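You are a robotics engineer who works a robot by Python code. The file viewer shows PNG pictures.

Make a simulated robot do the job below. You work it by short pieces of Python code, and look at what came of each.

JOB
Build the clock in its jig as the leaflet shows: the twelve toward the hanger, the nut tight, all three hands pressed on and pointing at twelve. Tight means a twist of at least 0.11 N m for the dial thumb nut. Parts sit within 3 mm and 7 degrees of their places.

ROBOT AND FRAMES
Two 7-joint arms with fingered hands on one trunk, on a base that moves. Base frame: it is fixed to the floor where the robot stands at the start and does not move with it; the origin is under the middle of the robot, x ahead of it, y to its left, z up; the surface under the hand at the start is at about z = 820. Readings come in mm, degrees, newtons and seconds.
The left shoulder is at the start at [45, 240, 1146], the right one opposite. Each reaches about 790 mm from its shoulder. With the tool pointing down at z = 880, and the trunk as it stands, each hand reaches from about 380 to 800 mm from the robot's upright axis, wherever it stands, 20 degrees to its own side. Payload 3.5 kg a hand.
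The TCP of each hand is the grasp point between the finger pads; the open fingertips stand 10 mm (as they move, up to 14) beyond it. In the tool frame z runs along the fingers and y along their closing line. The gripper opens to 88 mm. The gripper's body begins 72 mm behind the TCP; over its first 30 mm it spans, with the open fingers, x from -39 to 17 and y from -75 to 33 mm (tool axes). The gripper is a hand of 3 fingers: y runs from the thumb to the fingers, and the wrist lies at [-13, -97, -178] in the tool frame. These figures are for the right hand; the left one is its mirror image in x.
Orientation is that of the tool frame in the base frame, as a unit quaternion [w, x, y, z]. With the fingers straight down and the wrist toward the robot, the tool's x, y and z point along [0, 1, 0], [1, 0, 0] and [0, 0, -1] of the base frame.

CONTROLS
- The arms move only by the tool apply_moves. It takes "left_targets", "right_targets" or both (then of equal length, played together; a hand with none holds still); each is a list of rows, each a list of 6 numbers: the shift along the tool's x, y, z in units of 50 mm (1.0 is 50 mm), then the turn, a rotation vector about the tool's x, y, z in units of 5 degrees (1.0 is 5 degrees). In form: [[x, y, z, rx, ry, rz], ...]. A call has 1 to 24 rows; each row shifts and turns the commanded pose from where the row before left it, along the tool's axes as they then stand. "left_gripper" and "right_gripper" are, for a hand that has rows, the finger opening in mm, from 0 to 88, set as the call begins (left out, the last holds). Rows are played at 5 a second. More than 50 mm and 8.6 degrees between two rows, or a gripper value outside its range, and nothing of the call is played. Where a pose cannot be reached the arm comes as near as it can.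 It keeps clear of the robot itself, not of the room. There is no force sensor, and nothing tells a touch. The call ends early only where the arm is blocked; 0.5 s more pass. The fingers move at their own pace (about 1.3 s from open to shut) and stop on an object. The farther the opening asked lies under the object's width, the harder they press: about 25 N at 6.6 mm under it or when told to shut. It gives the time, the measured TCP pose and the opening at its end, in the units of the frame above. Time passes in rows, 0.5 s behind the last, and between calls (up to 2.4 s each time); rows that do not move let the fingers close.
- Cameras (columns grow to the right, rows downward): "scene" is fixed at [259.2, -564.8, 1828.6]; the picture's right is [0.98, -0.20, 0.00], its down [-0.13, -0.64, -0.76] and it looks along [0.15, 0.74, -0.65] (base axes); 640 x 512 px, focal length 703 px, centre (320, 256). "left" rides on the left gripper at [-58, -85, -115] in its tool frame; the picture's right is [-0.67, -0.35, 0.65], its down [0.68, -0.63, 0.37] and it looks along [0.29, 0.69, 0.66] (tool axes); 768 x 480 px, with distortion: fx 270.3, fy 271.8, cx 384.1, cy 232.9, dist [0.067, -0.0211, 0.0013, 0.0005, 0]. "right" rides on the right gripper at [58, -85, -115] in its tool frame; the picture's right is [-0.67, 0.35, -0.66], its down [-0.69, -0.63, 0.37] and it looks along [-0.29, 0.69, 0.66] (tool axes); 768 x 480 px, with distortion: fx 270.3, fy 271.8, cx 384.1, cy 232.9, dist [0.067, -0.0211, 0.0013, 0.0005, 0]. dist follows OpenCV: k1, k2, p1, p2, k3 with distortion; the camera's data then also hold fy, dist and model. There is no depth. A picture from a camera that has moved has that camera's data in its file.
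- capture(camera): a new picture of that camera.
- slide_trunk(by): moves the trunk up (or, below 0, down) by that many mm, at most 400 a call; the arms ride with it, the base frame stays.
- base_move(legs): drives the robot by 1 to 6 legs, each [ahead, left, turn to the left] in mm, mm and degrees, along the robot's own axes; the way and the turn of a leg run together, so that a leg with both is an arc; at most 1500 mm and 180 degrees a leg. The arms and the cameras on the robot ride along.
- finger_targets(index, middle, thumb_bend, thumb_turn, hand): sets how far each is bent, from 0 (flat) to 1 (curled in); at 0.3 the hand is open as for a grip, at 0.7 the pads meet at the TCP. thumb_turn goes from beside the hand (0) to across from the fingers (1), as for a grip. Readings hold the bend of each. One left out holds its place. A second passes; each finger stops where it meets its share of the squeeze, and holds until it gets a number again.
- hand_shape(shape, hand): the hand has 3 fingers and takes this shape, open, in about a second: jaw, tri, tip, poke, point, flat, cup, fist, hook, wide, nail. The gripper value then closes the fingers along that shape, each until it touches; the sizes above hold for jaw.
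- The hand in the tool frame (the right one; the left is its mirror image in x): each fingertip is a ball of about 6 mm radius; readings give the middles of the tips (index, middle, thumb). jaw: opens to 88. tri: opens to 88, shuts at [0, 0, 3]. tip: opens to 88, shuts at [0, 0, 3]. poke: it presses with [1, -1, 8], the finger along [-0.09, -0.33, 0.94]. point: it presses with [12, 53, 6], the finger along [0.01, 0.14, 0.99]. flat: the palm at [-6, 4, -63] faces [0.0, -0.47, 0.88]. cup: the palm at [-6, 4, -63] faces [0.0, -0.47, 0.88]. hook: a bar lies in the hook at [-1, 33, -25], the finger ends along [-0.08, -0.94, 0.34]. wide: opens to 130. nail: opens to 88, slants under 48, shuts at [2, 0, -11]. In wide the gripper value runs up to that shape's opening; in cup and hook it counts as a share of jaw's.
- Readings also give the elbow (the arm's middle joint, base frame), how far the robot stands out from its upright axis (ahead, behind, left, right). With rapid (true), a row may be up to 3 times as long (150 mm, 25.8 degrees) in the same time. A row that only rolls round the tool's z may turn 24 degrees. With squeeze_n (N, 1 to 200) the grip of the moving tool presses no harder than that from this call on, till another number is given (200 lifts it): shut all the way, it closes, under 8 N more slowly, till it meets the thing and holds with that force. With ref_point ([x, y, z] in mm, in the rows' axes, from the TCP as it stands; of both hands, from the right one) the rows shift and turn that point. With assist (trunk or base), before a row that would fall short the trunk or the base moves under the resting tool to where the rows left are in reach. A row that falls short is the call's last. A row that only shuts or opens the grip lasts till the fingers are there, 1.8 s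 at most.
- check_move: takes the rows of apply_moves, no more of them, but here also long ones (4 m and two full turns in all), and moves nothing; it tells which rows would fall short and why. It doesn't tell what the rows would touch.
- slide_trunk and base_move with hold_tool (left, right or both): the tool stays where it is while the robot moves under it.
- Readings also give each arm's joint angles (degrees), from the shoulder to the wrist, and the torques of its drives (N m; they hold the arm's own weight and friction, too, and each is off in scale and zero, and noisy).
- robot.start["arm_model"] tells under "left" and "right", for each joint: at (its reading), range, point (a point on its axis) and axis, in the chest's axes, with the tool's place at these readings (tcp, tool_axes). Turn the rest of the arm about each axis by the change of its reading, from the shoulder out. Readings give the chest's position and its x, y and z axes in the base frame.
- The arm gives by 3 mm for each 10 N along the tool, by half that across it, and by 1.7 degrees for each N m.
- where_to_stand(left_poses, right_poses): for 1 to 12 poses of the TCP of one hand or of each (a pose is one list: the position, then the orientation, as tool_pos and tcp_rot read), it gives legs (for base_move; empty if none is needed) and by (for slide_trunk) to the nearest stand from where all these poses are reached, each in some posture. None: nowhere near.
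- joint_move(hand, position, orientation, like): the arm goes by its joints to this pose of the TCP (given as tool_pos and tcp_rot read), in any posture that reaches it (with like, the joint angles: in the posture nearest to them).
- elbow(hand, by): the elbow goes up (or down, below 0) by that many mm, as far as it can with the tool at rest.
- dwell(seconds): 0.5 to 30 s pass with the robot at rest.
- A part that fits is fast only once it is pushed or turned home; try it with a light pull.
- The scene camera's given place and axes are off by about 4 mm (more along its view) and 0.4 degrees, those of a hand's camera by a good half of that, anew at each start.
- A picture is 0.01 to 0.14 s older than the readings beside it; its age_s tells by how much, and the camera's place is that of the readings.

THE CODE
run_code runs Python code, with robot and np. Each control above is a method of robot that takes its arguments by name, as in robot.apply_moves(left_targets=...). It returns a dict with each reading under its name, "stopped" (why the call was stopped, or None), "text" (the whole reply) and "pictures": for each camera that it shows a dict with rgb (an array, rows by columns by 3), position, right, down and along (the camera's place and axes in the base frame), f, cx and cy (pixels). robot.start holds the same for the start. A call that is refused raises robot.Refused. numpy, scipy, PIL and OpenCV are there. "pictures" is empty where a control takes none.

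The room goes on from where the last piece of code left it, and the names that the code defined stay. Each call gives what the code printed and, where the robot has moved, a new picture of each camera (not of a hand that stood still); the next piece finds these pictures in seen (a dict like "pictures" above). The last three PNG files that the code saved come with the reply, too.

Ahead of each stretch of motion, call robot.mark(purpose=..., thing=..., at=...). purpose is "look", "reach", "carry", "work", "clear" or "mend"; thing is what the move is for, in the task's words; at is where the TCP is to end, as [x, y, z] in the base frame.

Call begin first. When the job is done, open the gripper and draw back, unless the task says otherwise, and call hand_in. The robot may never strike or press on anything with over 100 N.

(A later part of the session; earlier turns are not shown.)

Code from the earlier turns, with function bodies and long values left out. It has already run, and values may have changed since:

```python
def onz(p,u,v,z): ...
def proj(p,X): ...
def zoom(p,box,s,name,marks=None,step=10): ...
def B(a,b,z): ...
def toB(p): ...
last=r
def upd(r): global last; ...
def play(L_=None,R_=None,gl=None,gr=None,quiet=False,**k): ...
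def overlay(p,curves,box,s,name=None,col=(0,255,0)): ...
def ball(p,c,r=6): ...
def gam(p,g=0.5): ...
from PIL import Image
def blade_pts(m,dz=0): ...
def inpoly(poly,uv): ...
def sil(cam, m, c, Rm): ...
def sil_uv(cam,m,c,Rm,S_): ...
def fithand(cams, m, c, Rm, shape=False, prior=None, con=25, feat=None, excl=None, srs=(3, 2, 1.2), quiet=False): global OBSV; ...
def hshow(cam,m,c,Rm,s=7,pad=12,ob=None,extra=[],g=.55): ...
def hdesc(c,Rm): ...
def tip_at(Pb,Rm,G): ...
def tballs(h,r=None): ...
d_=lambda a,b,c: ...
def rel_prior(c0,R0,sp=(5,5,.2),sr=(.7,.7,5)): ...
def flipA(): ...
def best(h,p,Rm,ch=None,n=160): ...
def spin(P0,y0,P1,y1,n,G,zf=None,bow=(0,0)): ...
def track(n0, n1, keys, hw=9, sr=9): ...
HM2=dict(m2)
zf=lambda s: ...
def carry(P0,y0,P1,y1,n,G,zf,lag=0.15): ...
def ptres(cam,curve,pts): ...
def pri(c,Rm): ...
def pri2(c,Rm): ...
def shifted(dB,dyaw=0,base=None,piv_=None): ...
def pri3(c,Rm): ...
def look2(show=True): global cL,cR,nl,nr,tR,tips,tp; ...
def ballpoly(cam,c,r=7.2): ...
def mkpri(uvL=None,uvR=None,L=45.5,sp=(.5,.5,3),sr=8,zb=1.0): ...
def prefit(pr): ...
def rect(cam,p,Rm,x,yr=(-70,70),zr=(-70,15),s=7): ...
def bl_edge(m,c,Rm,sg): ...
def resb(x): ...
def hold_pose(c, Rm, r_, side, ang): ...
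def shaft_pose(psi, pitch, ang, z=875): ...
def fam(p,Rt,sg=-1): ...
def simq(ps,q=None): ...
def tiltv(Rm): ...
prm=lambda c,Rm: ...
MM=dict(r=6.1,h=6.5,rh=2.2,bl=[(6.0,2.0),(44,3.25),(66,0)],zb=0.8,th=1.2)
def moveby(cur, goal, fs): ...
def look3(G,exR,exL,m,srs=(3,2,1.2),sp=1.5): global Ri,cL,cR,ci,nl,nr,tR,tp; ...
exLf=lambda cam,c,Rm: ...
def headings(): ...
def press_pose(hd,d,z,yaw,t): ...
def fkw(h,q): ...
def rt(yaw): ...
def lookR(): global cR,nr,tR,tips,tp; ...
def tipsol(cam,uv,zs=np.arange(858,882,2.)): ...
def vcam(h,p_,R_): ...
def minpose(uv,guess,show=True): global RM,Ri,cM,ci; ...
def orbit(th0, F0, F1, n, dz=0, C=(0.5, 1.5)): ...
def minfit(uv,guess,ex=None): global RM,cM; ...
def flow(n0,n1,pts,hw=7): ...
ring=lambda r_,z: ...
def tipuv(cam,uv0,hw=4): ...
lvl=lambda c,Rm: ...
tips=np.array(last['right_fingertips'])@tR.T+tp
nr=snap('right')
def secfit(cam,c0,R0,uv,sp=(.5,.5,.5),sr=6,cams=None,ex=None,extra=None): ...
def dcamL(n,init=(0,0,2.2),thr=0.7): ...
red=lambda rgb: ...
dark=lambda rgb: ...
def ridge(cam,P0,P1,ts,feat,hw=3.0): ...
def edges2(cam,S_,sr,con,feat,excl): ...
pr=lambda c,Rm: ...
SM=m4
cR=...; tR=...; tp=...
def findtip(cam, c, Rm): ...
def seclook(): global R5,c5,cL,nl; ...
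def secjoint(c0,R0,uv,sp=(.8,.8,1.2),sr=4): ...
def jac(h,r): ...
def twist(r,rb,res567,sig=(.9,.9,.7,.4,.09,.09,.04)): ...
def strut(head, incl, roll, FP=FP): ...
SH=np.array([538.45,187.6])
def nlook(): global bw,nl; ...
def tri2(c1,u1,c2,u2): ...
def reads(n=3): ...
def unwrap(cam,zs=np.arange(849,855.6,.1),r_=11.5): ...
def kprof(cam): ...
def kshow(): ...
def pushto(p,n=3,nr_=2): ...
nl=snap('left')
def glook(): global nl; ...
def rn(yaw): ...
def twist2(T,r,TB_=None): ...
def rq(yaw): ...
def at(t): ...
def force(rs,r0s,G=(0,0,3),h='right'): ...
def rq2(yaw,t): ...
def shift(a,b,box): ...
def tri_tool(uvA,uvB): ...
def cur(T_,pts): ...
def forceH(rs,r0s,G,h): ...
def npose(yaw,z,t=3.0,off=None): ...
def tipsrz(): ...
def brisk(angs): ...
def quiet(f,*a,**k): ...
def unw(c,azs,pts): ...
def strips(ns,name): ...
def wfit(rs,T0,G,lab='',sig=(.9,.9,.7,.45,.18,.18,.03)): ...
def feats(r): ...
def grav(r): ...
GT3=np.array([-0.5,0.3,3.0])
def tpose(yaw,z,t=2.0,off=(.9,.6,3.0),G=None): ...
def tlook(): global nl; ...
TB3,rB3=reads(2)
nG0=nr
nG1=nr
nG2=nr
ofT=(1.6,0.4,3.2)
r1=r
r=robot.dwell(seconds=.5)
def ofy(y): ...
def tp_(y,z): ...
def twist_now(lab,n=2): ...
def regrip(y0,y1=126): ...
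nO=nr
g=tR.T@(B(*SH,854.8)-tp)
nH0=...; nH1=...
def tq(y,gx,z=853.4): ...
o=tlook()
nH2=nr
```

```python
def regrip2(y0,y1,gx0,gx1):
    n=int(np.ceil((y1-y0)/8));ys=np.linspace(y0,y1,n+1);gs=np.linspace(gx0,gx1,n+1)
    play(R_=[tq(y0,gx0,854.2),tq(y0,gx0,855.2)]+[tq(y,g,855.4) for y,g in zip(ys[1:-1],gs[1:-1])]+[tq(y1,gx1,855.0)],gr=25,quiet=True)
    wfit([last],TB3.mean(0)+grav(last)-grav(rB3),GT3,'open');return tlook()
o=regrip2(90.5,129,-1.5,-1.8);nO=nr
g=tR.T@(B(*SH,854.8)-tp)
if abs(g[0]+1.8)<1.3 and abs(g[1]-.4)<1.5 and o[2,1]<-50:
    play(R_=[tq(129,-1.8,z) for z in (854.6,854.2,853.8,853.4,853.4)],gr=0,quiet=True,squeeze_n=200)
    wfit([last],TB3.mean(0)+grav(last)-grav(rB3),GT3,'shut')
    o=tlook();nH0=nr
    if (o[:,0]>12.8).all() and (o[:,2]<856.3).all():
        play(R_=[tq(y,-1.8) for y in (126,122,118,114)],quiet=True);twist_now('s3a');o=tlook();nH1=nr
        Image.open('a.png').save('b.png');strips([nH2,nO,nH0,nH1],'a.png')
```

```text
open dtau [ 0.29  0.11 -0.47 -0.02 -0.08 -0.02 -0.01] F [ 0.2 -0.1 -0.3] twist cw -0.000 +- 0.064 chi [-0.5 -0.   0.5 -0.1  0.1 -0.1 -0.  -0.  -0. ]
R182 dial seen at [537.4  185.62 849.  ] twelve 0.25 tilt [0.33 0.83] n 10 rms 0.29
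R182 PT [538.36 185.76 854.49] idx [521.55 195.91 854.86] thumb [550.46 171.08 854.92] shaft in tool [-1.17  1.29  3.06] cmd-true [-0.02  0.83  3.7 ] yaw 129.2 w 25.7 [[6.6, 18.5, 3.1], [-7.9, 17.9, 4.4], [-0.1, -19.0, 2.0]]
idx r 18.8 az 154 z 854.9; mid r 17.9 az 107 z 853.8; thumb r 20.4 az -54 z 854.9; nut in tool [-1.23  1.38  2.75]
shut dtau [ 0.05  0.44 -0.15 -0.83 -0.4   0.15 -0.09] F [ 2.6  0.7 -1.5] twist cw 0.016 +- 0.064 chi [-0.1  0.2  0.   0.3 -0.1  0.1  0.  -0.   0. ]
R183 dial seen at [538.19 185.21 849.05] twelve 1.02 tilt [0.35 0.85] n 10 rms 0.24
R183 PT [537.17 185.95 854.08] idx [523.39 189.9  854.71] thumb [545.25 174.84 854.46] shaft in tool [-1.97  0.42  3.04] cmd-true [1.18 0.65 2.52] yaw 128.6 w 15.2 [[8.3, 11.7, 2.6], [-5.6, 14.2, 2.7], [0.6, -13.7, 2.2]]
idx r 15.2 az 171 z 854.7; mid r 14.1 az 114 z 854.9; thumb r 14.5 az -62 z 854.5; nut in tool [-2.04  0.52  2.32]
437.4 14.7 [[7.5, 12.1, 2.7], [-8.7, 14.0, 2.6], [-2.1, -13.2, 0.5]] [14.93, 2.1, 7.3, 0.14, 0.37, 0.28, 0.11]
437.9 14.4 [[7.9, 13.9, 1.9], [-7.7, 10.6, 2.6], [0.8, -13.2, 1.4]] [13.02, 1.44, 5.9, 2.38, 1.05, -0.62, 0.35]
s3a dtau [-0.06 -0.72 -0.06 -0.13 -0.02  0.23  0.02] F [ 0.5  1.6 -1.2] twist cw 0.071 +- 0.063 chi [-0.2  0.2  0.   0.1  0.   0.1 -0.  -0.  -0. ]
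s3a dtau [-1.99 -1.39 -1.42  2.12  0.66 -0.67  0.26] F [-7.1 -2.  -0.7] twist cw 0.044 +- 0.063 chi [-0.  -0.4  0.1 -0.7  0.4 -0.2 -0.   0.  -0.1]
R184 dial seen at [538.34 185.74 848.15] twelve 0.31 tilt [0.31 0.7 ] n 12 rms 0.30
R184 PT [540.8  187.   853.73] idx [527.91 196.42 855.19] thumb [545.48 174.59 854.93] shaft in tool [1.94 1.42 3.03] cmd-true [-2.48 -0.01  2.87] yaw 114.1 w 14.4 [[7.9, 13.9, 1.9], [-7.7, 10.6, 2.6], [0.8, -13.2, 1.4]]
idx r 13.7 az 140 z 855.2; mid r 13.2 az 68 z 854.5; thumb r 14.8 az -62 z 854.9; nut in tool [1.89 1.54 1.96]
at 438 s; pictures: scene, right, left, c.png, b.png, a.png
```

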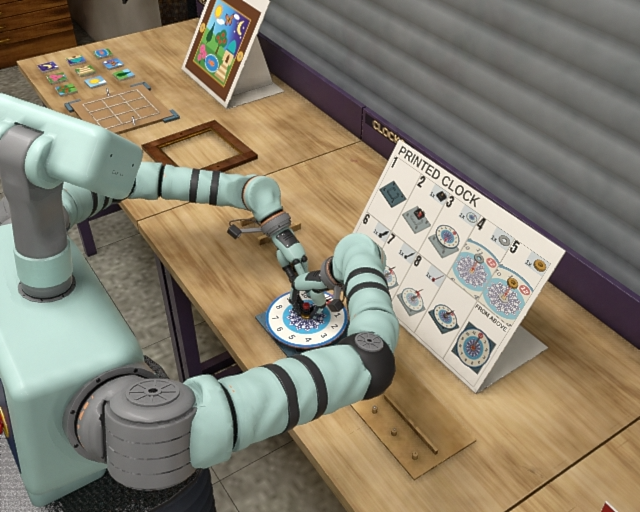

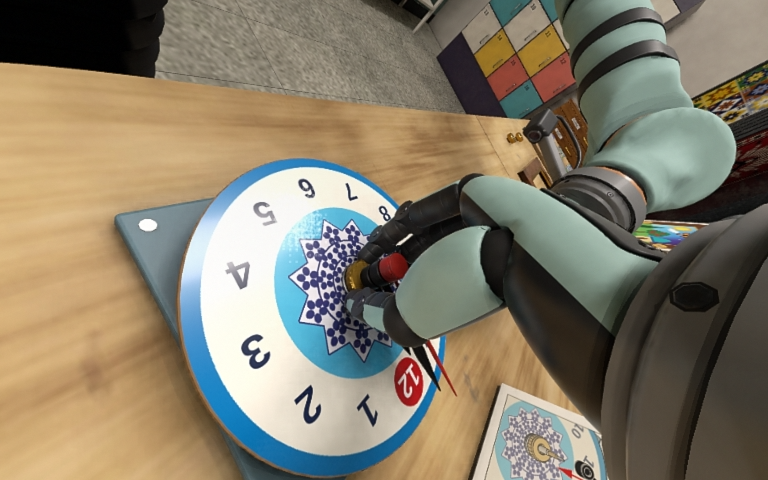

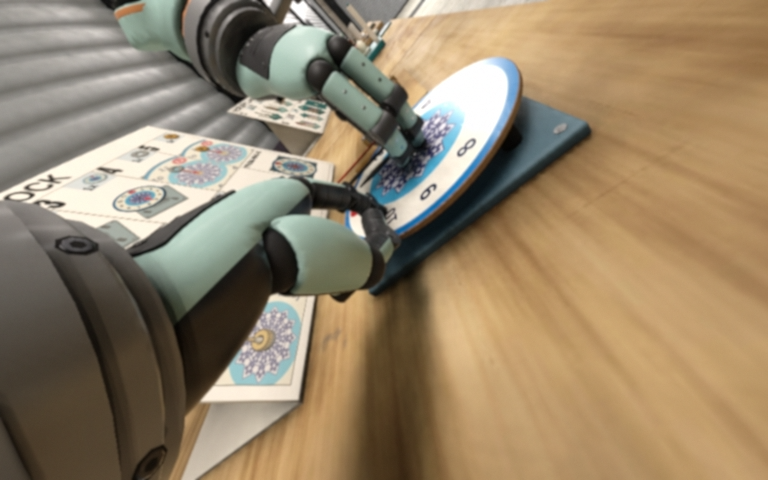

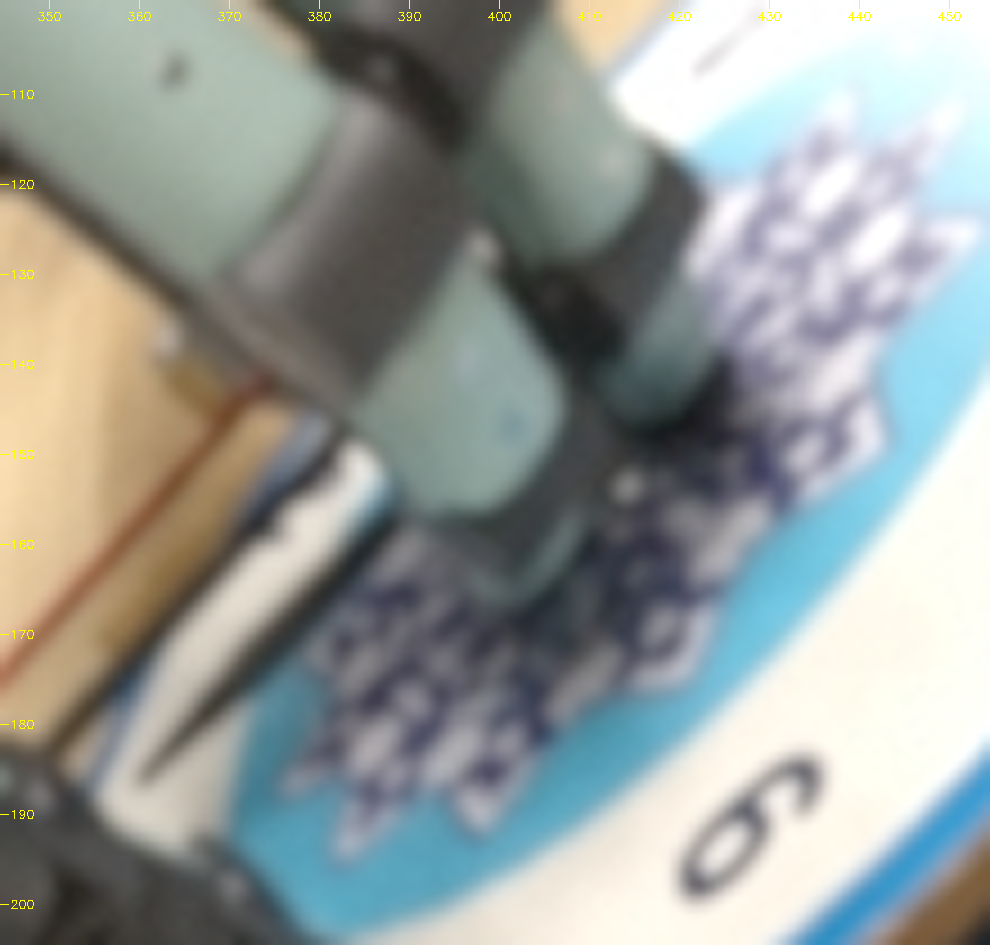

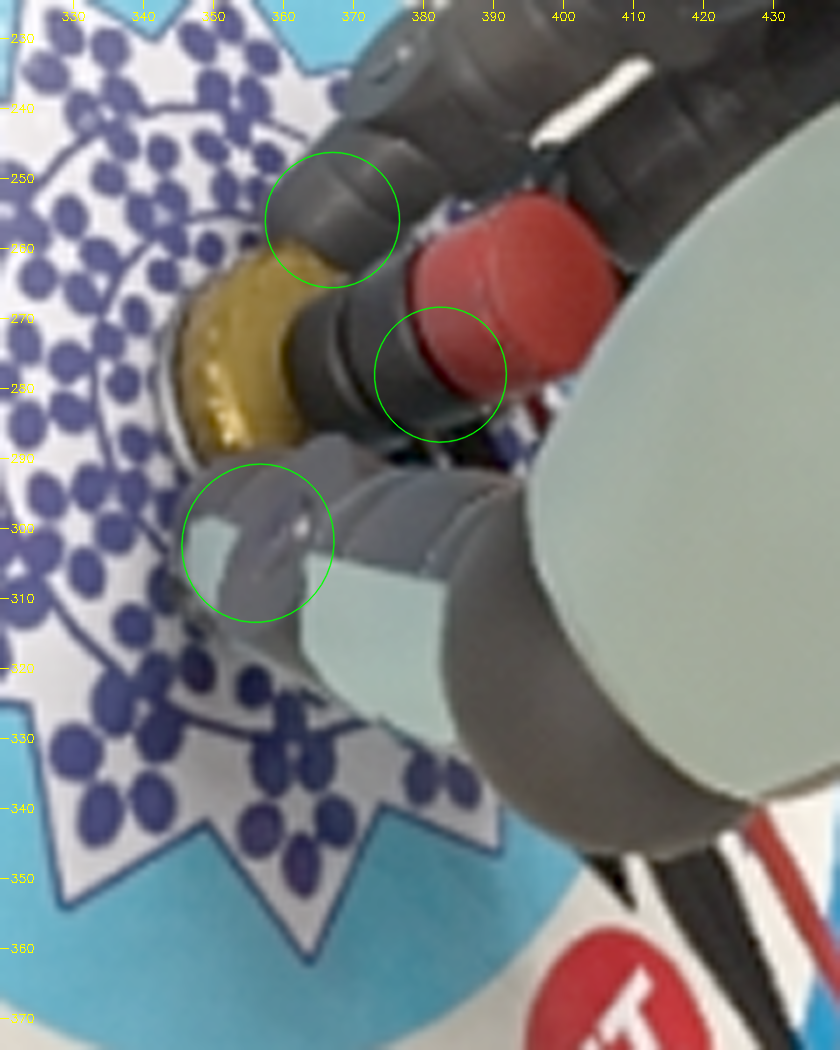

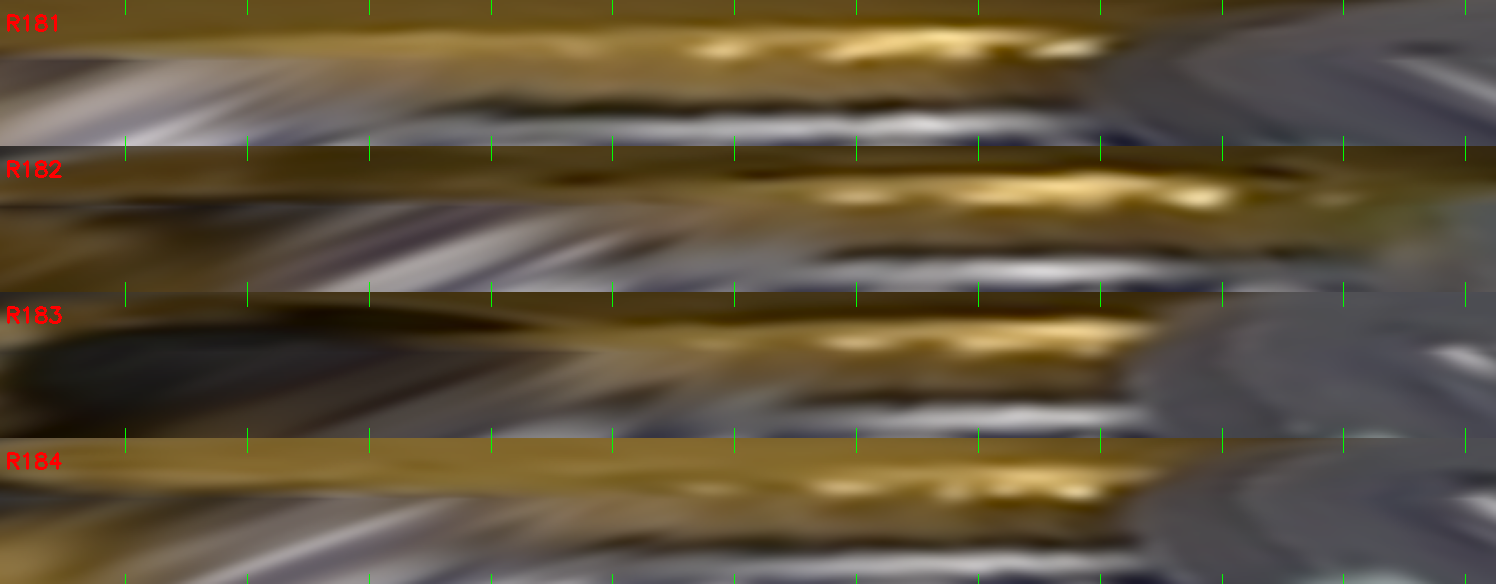

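```python
ns_=[nH1]
for y in (109,104):
    play(R_=[tq(y+2.5,-1.8),tq(y,-1.8)],quiet=True);twist_now('s3 %d'%y,1);o=tlook();ns_.append(nr)
    if o[1,1]<56: break
Image.open('a.png').save('b.png');strips([nH0]+ns_,'a.png')
```

```text
438.7 14.6 [[6.0, 14.9, 3.1], [-7.0, 11.5, 1.8], [0.8, -13.2, 1.4]] [12.41, 1.29, 5.78, 2.26, 1.23, -0.77, 0.27]
s3 109 dtau [-2.48 -1.61 -1.68  2.02  0.88 -0.83  0.18] F [-7.6 -2.3 -0.8] twist cw -0.073 +- 0.062 chi [ 0.4 -0.4  0.1  0.3 -0.5 -0.1  0.1  0.1  0.1]
R185 dial seen at [537.99 185.29 849.22] twelve 0.67 tilt [0.34 0.66] n 15 rms 0.21
R185 PT [541.57 187.47 853.74] idx [531.12 199.67 854.01] thumb [545.04 174.67 854.95] shaft in tool [2.95 1.03 3.  ] cmd-true [-3.16 -0.25  2.85] yaw 108.7 w 14.6 [[6.0, 14.9, 3.1], [-7.0, 11.5, 1.8], [0.8, -13.2, 1.4]]
idx r 14.1 az 121 z 854.0; mid r 14.3 az 65 z 855.3; thumb r 14.5 az -63 z 855.0; nut in tool [2.91 1.15 1.94]
439.5 13.7 [[8.4, 14.4, 3.2], [-6.5, 10.5, 3.0], [-0.8, -12.9, 1.0]] [12.4, 0.67, 6.2, 2.28, 1.32, -0.52, 0.27]
s3 104 dtau [-2.37 -2.3  -1.36  2.09  1.   -0.59  0.18] F [-7.3 -0.8 -1. ] twist cw -0.054 +- 0.062 chi [ 0.4 -0.2 -0.   0.6 -0.7 -0.1  0.1  0.1  0.1]
R186 dial seen at [538.17 186.65 848.53] twelve 0.64 tilt [0.37 0.65] n 15 rms 0.24
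R186 PT [540.99 187.28 853.69] idx [529.36 199.22 853.87] thumb [544.88 174.89 855.28] shaft in tool [2.41 0.83 3.  ] cmd-true [-2.49  0.19  2.91] yaw 104.0 w 13.7 [[8.4, 14.4, 3.2], [-6.5, 10.5, 3.0], [-0.8, -12.9, 1.0]]
idx r 14.8 az 128 z 853.9; mid r 13.1 az 61 z 854.1; thumb r 14.2 az -63 z 855.3; nut in tool [2.38 0.96 1.89]
at 440 s; pictures: scene, right, c.png, b.png, a.png
```

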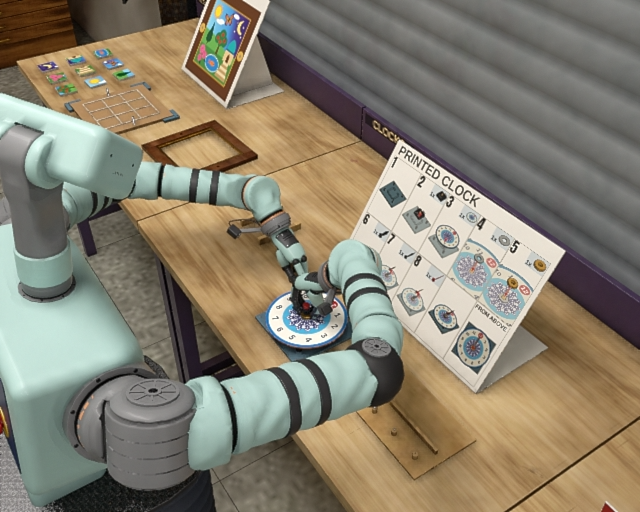

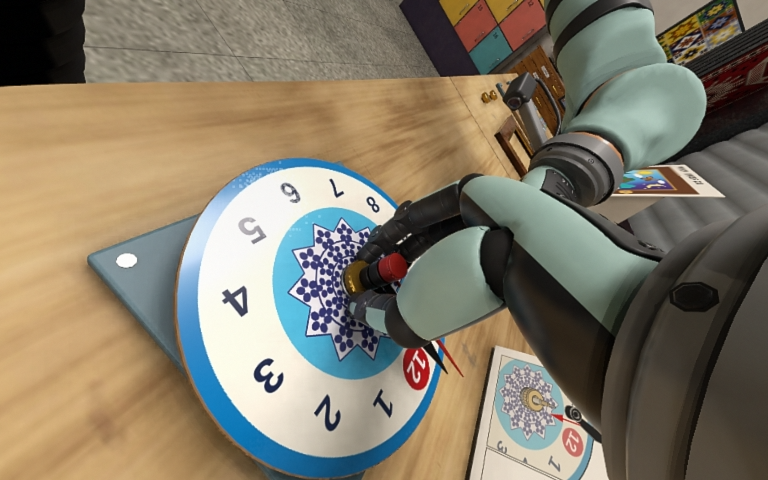

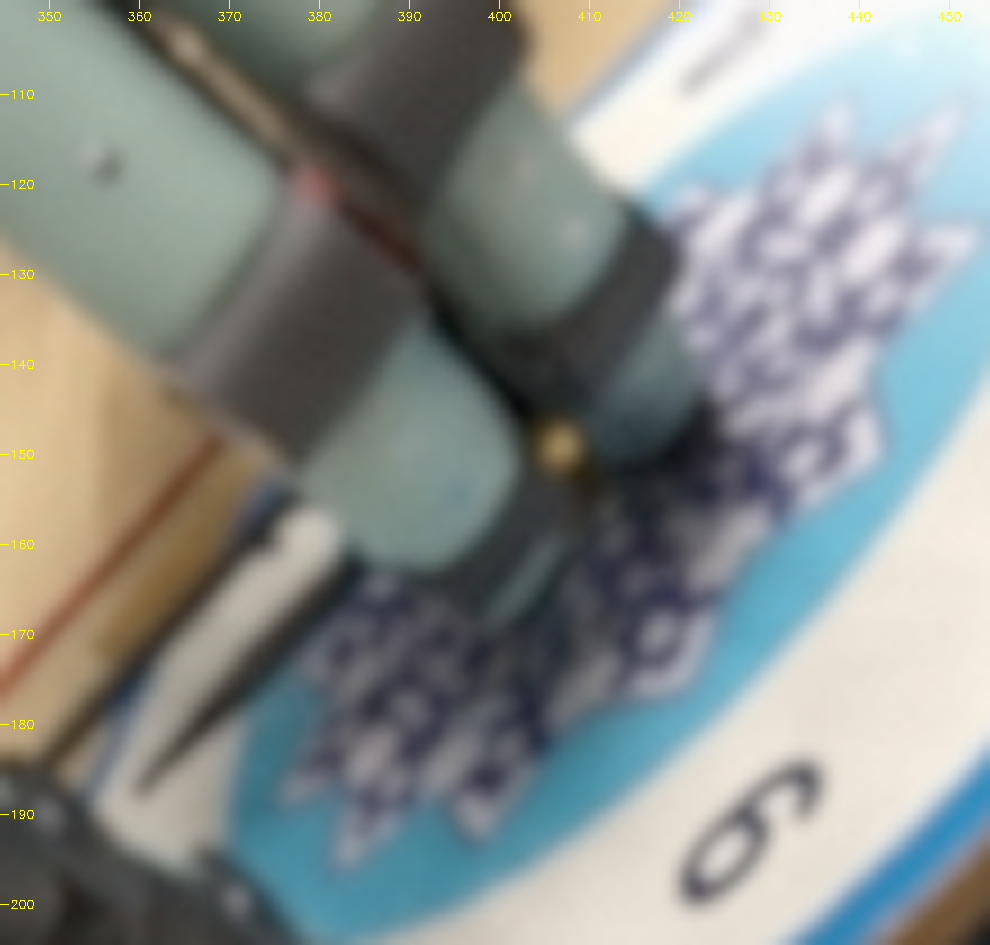

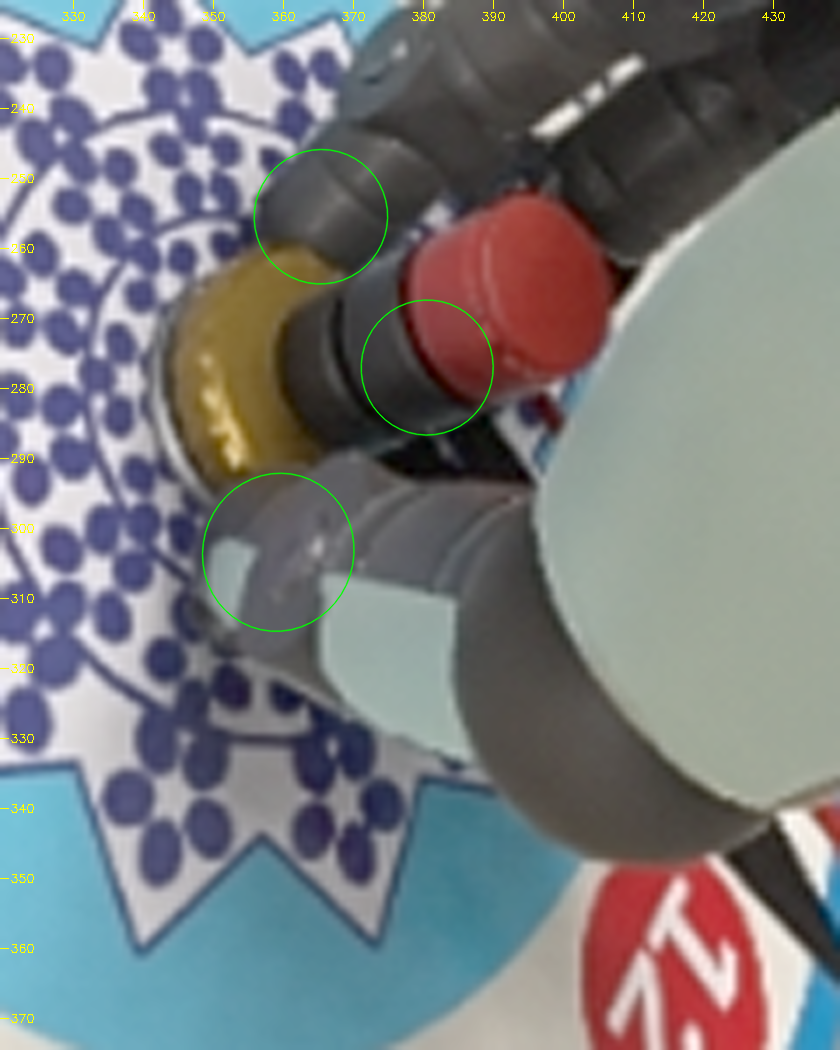

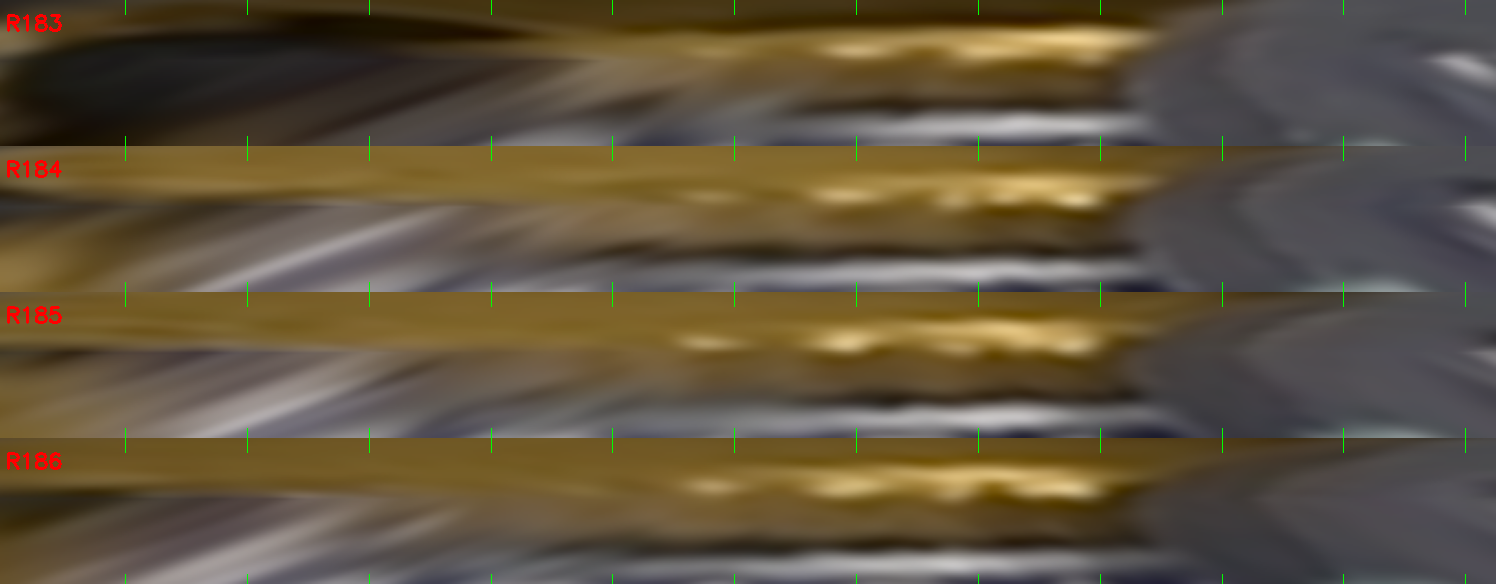

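```python
o=regrip2(104,133,-1.8,-4.8);nO=nr
g=tR.T@(B(*SH,854.8)-tp)
if abs(g[0]+4.6)<1.5 and abs(g[1]-.4)<1.6 and o[2,1]<-52:
    play(R_=[tq(y,-4.8,z) for y,z in ((133,854.6),(133,854.2),(133,853.9),(132,853.6),(130.5,853.6),(129,853.6))],gr=3,quiet=True)
    twist_now('s4 shut')
    o=tlook();nH0=nr
    Image.open('a.png').save('b.png');strips([nO,nH0],'a.png')
```

```text
open dtau [-0.66  0.11 -0.56 -0.44 -0.08 -0.02 -0.01] F [ 0.3  0.1 -1.4] twist cw 0.022 +- 0.065 chi [ 0.1 -0.1  0.3  0.6 -0.5  0.   0.1  0.1  0.1]
R187 dial seen at [539.14 185.34 848.58] twelve 0.75 tilt [0.14 0.87] n 10 rms 0.26
R187 PT [536.8  183.86 855.25] idx [519.2  192.08 855.32] thumb [549.72 169.23 855.33] shaft in tool [-3.68  1.54  3.09] cmd-true [-0.56  0.6   2.95] yaw 132.9 w 24.2 [[7.3, 18.0, 3.4], [-6.6, 17.5, 2.8], [0.5, -19.5, 2.3]]
idx r 19.8 az 167 z 855.3; mid r 16.1 az 123 z 856.1; thumb r 21.6 az -58 z 855.3; nut in tool [-3.75  1.6   3.54]
444.4 9.9 [[7.0, 4.6, 1.6], [-8.4, 12.9, 2.2], [1.9, -3.8, 0.9]] [12.23, 3.17, 3.9, -1.65, -1.01, 0.4, -0.12]
444.9 9.8 [[7.0, 4.6, 1.6], [-8.4, 12.9, 2.2], [1.9, -3.8, 0.9]] [12.04, 3.16, 4.45, -1.52, -1.07, 0.34, -0.06]
s4 shut dtau [-3.08  0.47 -2.99 -1.9  -1.48  0.39 -0.21] F [  5.7   3.4 -11.7] twist cw 0.122 +- 0.064 chi [-0.3 -0.3  0.7 -0.1 -0.2 -0.2  0.   0.   0. ]
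s4 shut dtau [-3.27  0.47 -2.43 -1.77 -1.54  0.33 -0.15] F [  5.4   2.9 -11.3] twist cw 0.173 +- 0.064 chi [-0.1 -0.1 -0.  -0.4  0.2 -0.1 -0.  -0.  -0.1]
R188 dial seen at [539.56 185.99 847.9 ] twelve 0.77 tilt [0.12 0.27] n 9 rms 0.15
R188 PT [533.95 183.99 857.87] idx [525.63 183.11 859.33] thumb [534.89 179.8  859.87] shaft in tool [-5.71 -0.11  3.04] cmd-true [ 2.06  0.68 -1.08] yaw 129.1 w 9.8 [[7.0, 4.6, 1.6], [-8.4, 12.9, 2.2], [1.9, -3.8, 0.9]]
idx r 13.6 az -161 z 859.3; mid r 13.2 az 118 z 859.0; thumb r 8.6 az -115 z 859.9; nut in tool [-5.75 -0.1   6.11]
at 445 s; pictures: scene, right, left, c.png, b.png, a.png
```

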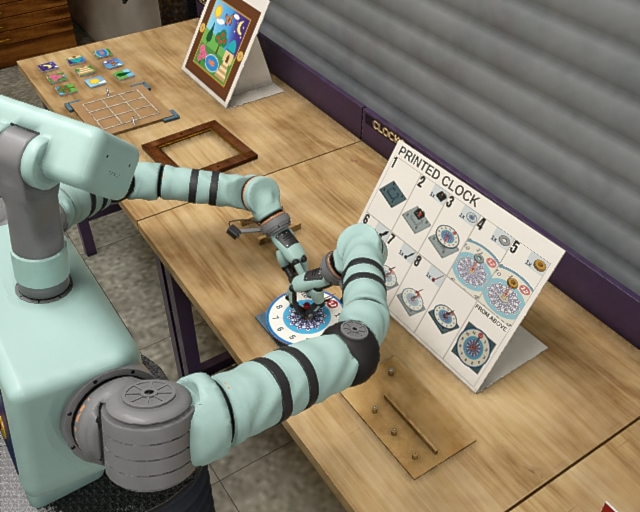

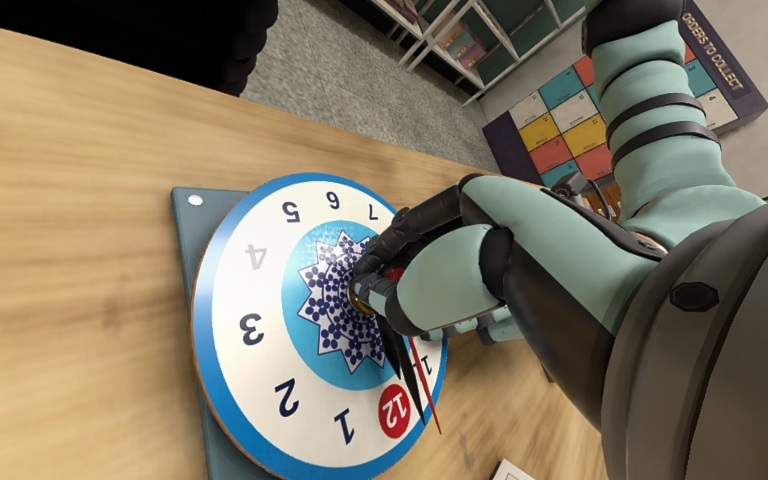

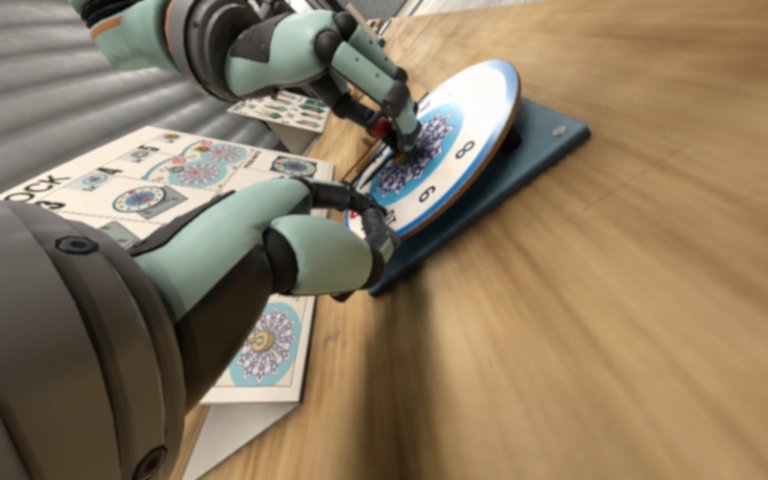

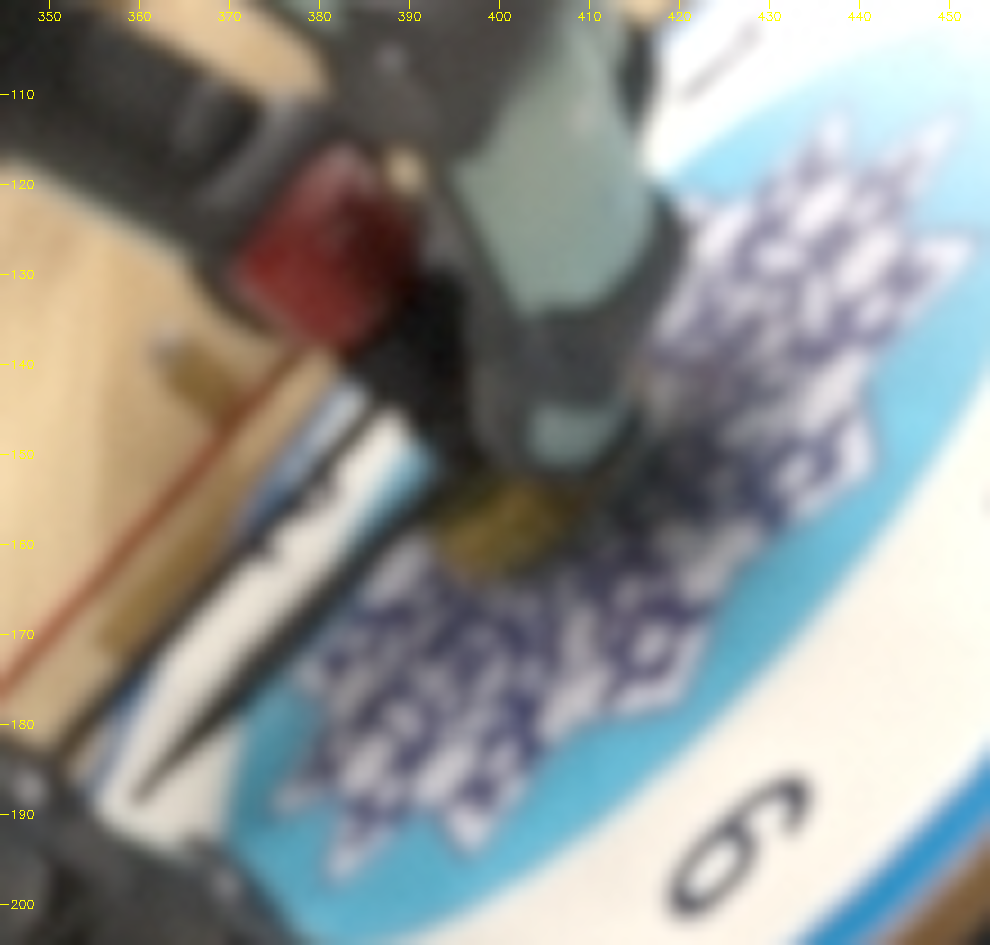

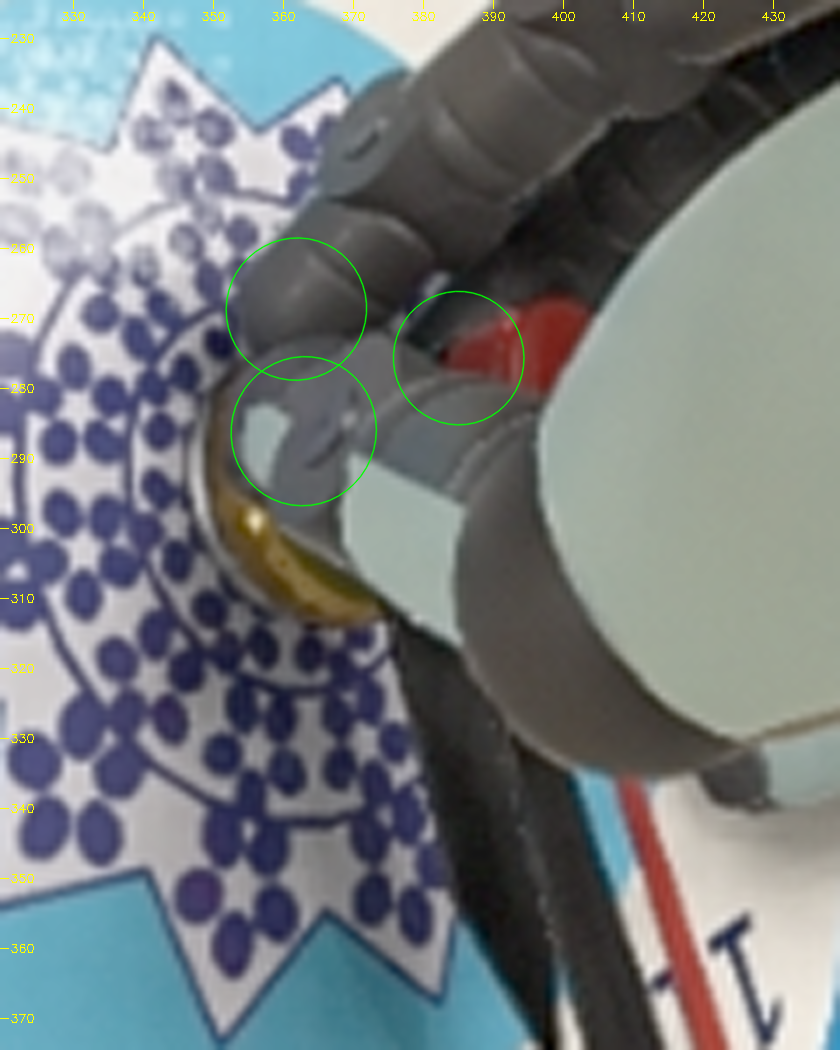

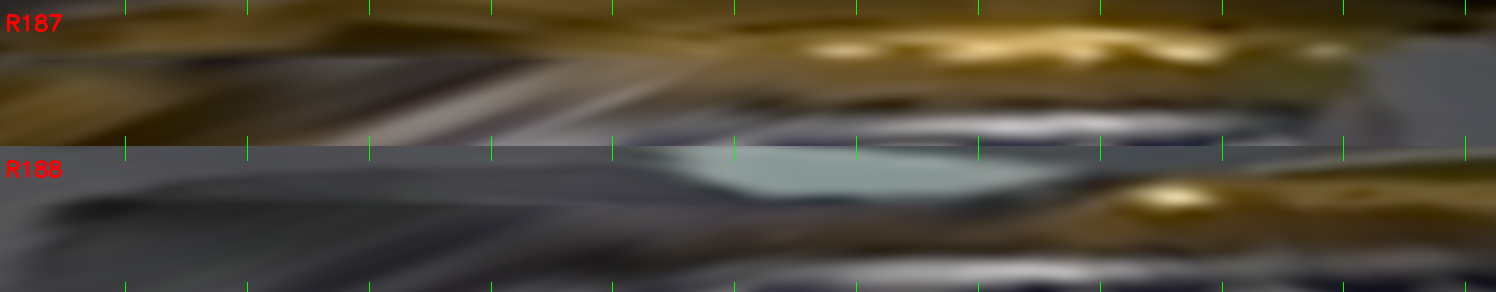

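```python
robot.mark(purpose='mend',thing='dial thumb nut',at=[float(x) for x in tq(129,-4,856)[0]])
play(R_=[tq(129,-4.8,854.5),tq(129,-4.6,855.4),tq(129,-4.2,855.8),tq(129,-4,855.8)],gr=29,quiet=True)
twist_now('open',1);o=tlook();nO2=nr
def handsview(c,name='b.png'):
    cs=[]
    for m,z in ((HM2,None),(MM,None),(SM,None)):pass
    cs=[[B(SH[0]+t*np.cos(np.radians(a)),SH[1]+t*np.sin(np.radians(a)),z) for t in np.linspace(8,L,12)] for z,L,a in ((857,45.5,0.5),(865,66,-.3),(873,70,-.3))]
    uv=proj(c,np.vstack(cs));b=(int(uv[:,0].min()-25),int(uv[:,1].min()-35),int(uv[:,0].max()+25),min(480,int(uv[:,1].max()+15)))
    Image.fromarray(overlay(gam(c,.7),cs,b,6)).save(name)
handsview(cR);strips([nO,nO2],'c.png')
```

```text
446.8 34.7 [[7.3, 21.2, 2.2], [-6.8, 21.0, 3.4], [3.1, -15.0, 1.2]] [11.8, 10.99, 3.02, -5.38, -3.44, -0.81, -0.53]
open dtau [-3.48  8.26 -3.88 -5.62 -3.91 -0.82 -0.62] F [ 15.3  -5.3 -12.7] twist cw -0.149 +- 0.064 chi [ 0.5 -1.   0.1 -0.5 -0.2 -0.3  0.1  0.1  0.1]
R189 dial seen at [538.2  186.61 847.85] twelve 1.15 tilt [0.14 0.22] n 10 rms 0.20
R189 PT [530.49 189.06 861.03] idx [511.6  201.11 862.24] thumb [537.41 175.36 862.52] shaft in tool [-5.26 -6.17  2.89] cmd-true [ 6.14 -3.9  -2.03] yaw 128.5 w 34.7 [[7.3, 21.2, 2.2], [-6.8, 21.0, 3.4], [3.1, -15.0, 1.2]]
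idx r 30.1 az 153 z 862.2; mid r 27.1 az 125 z 861.1; thumb r 12.3 az -95 z 862.5; nut in tool [-5.3  -6.22  9.12]
at 447 s; pictures: scene, right, left, a.png, b.png, c.png
```

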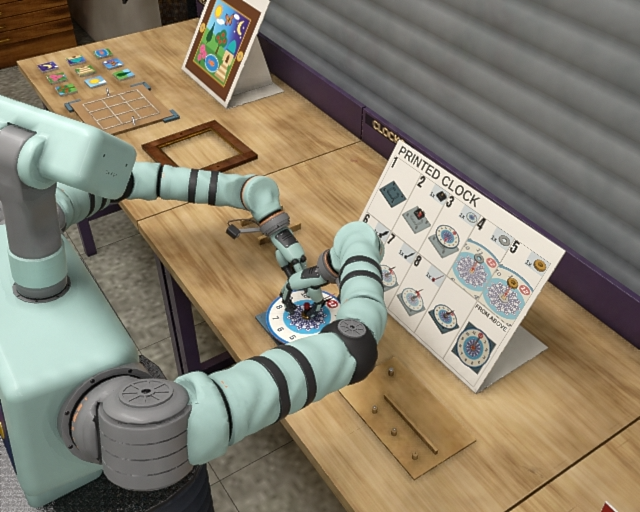

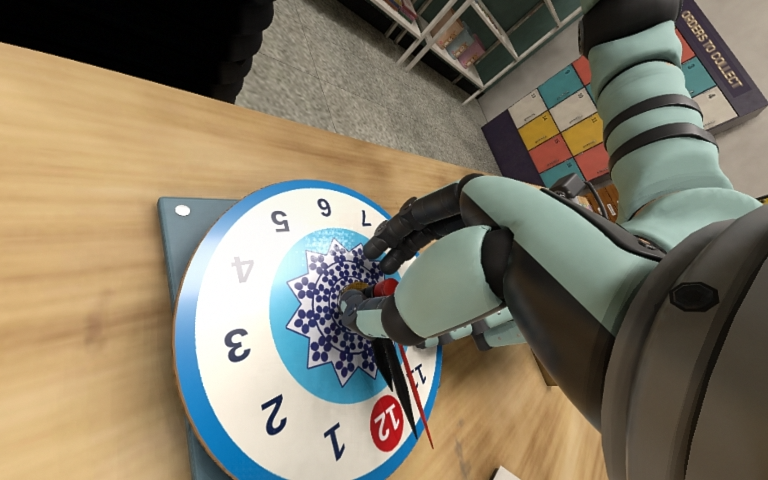

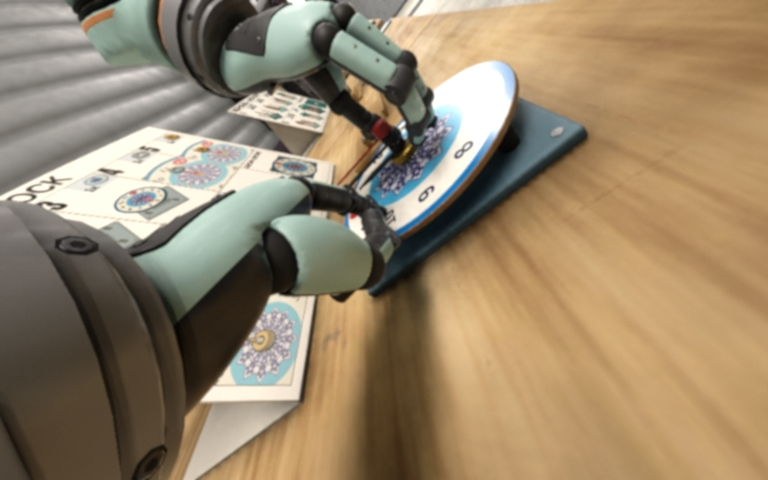

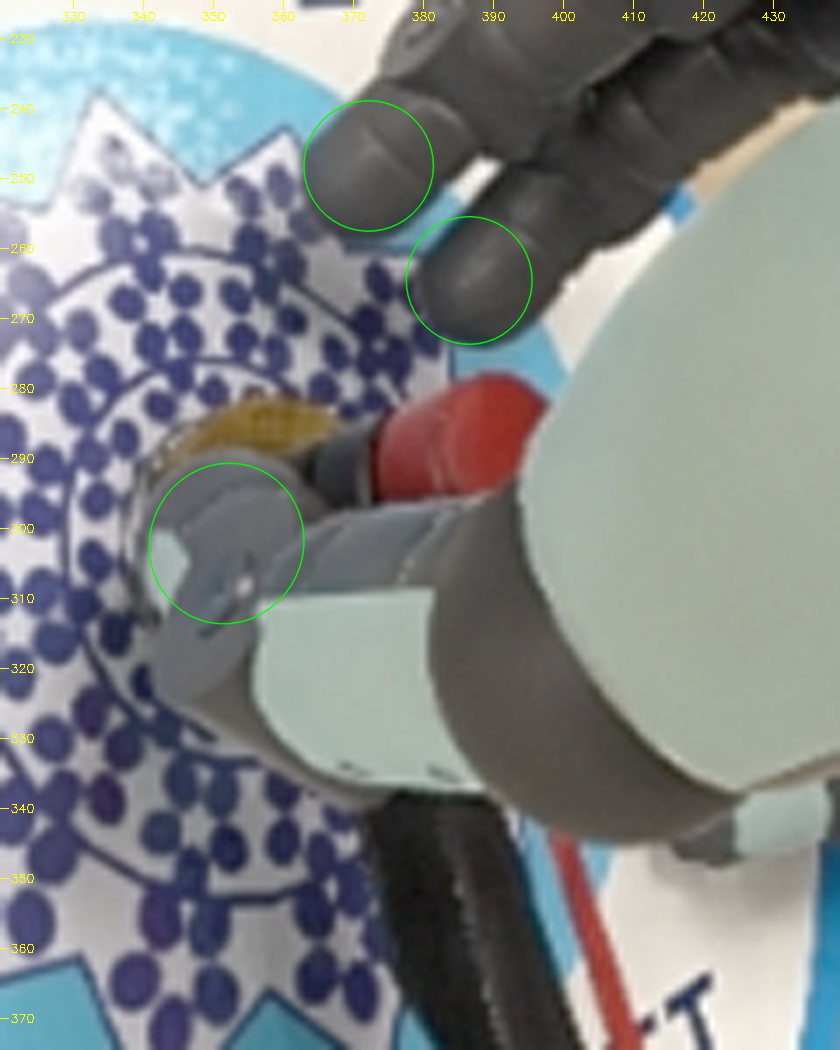

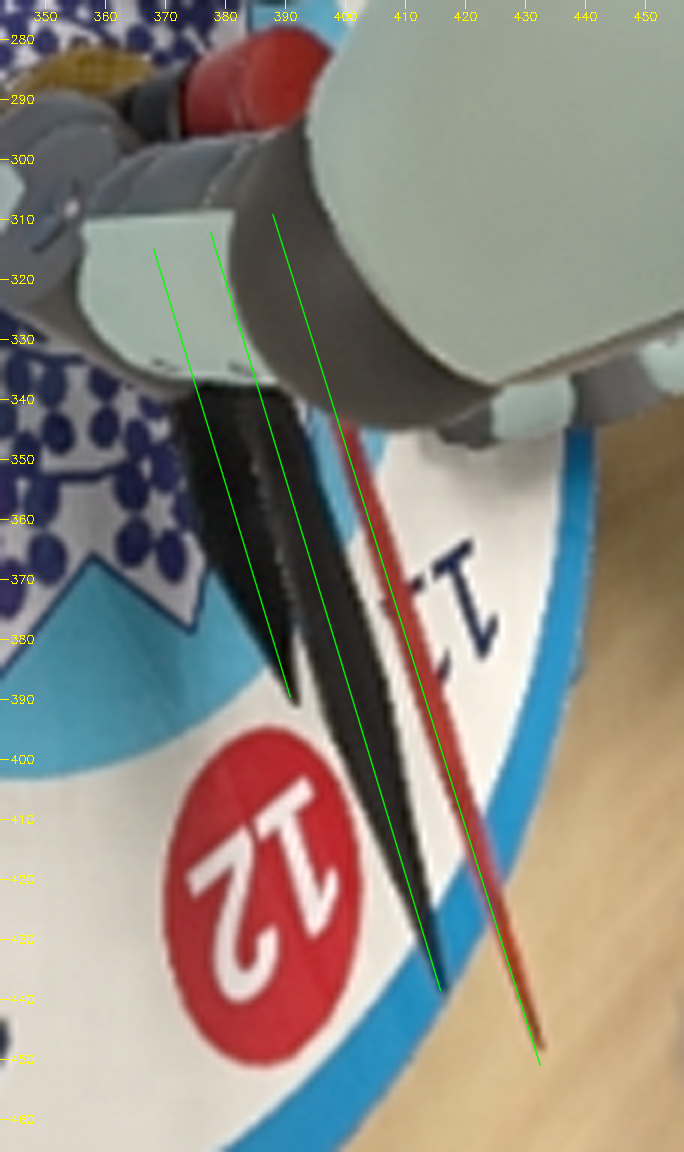

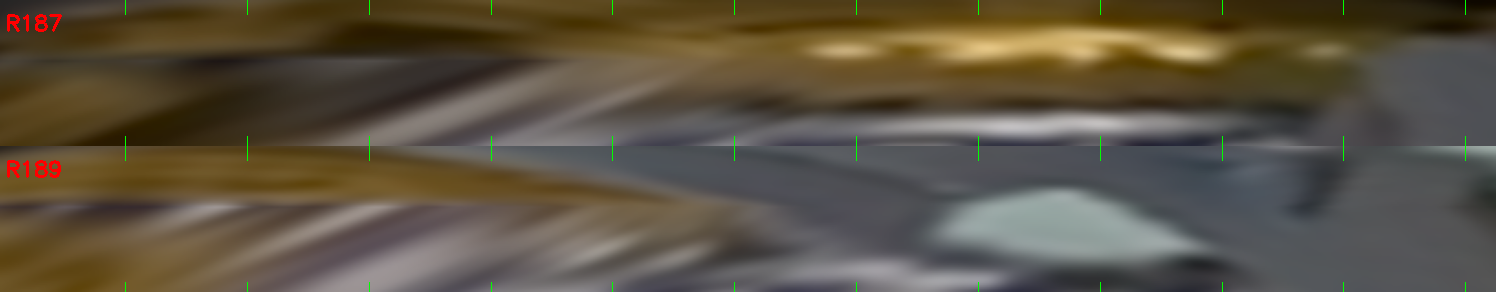

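```python
cL=dcamL(nl)
circs=[[B(SH[0]+r_*np.cos(a),SH[1]+r_*np.sin(a),z) for a in np.linspace(0,2*np.pi,60)] for r_,z in ((11.5,854.9),(11.5,849.2),(6.3,856.5))]
Image.fromarray(np.hstack([zoom(gam(cR,.55),(328,272,388,330),14,None),overlay(gam(cR,.55),circs,(328,272,388,330),14)])).save('a.png')
Image.fromarray(np.hstack([zoom(gam(cL,.55),(355,95,435,175),10,None),overlay(gam(cL,.55),circs+[ball(cL,tips[2],5.5)],(355,95,435,175),10)])).save('b.png')
for uv in ((340,300),(341,307),(343.5,313)):
    for z in (854.9,853):
        P=toB(onz(cR,*uv,z));v=P[:2]-SH;print(uv,z,'r %.1f az %.0f'%(np.hypot(*v),np.degrees(np.arctan2(v[1],v[0]))))
print(last['right_bend'],last['left_joint torques'])
```

```text
L144 dial at [538.71 186.23 848.55] [-0.06  0.04  0.62] n 6 rms 0.14
(340, 300) 854.9 r 13.9 az -107
(340, 300) 853 r 12.6 az -109
(341, 307) 854.9 r 13.9 az -92
(341, 307) 853 r 12.5 az -93
(343.5, 313) 854.9 r 13.7 az -79
(343.5, 313) 853 r 12.3 az -77
[0.56, 0.57, 0.5, 1.0] [9.33, 5.59, 2.6, 1.46, -0.57, 0.29, -0.08]
at 447 s; pictures: a.png, b.png
```

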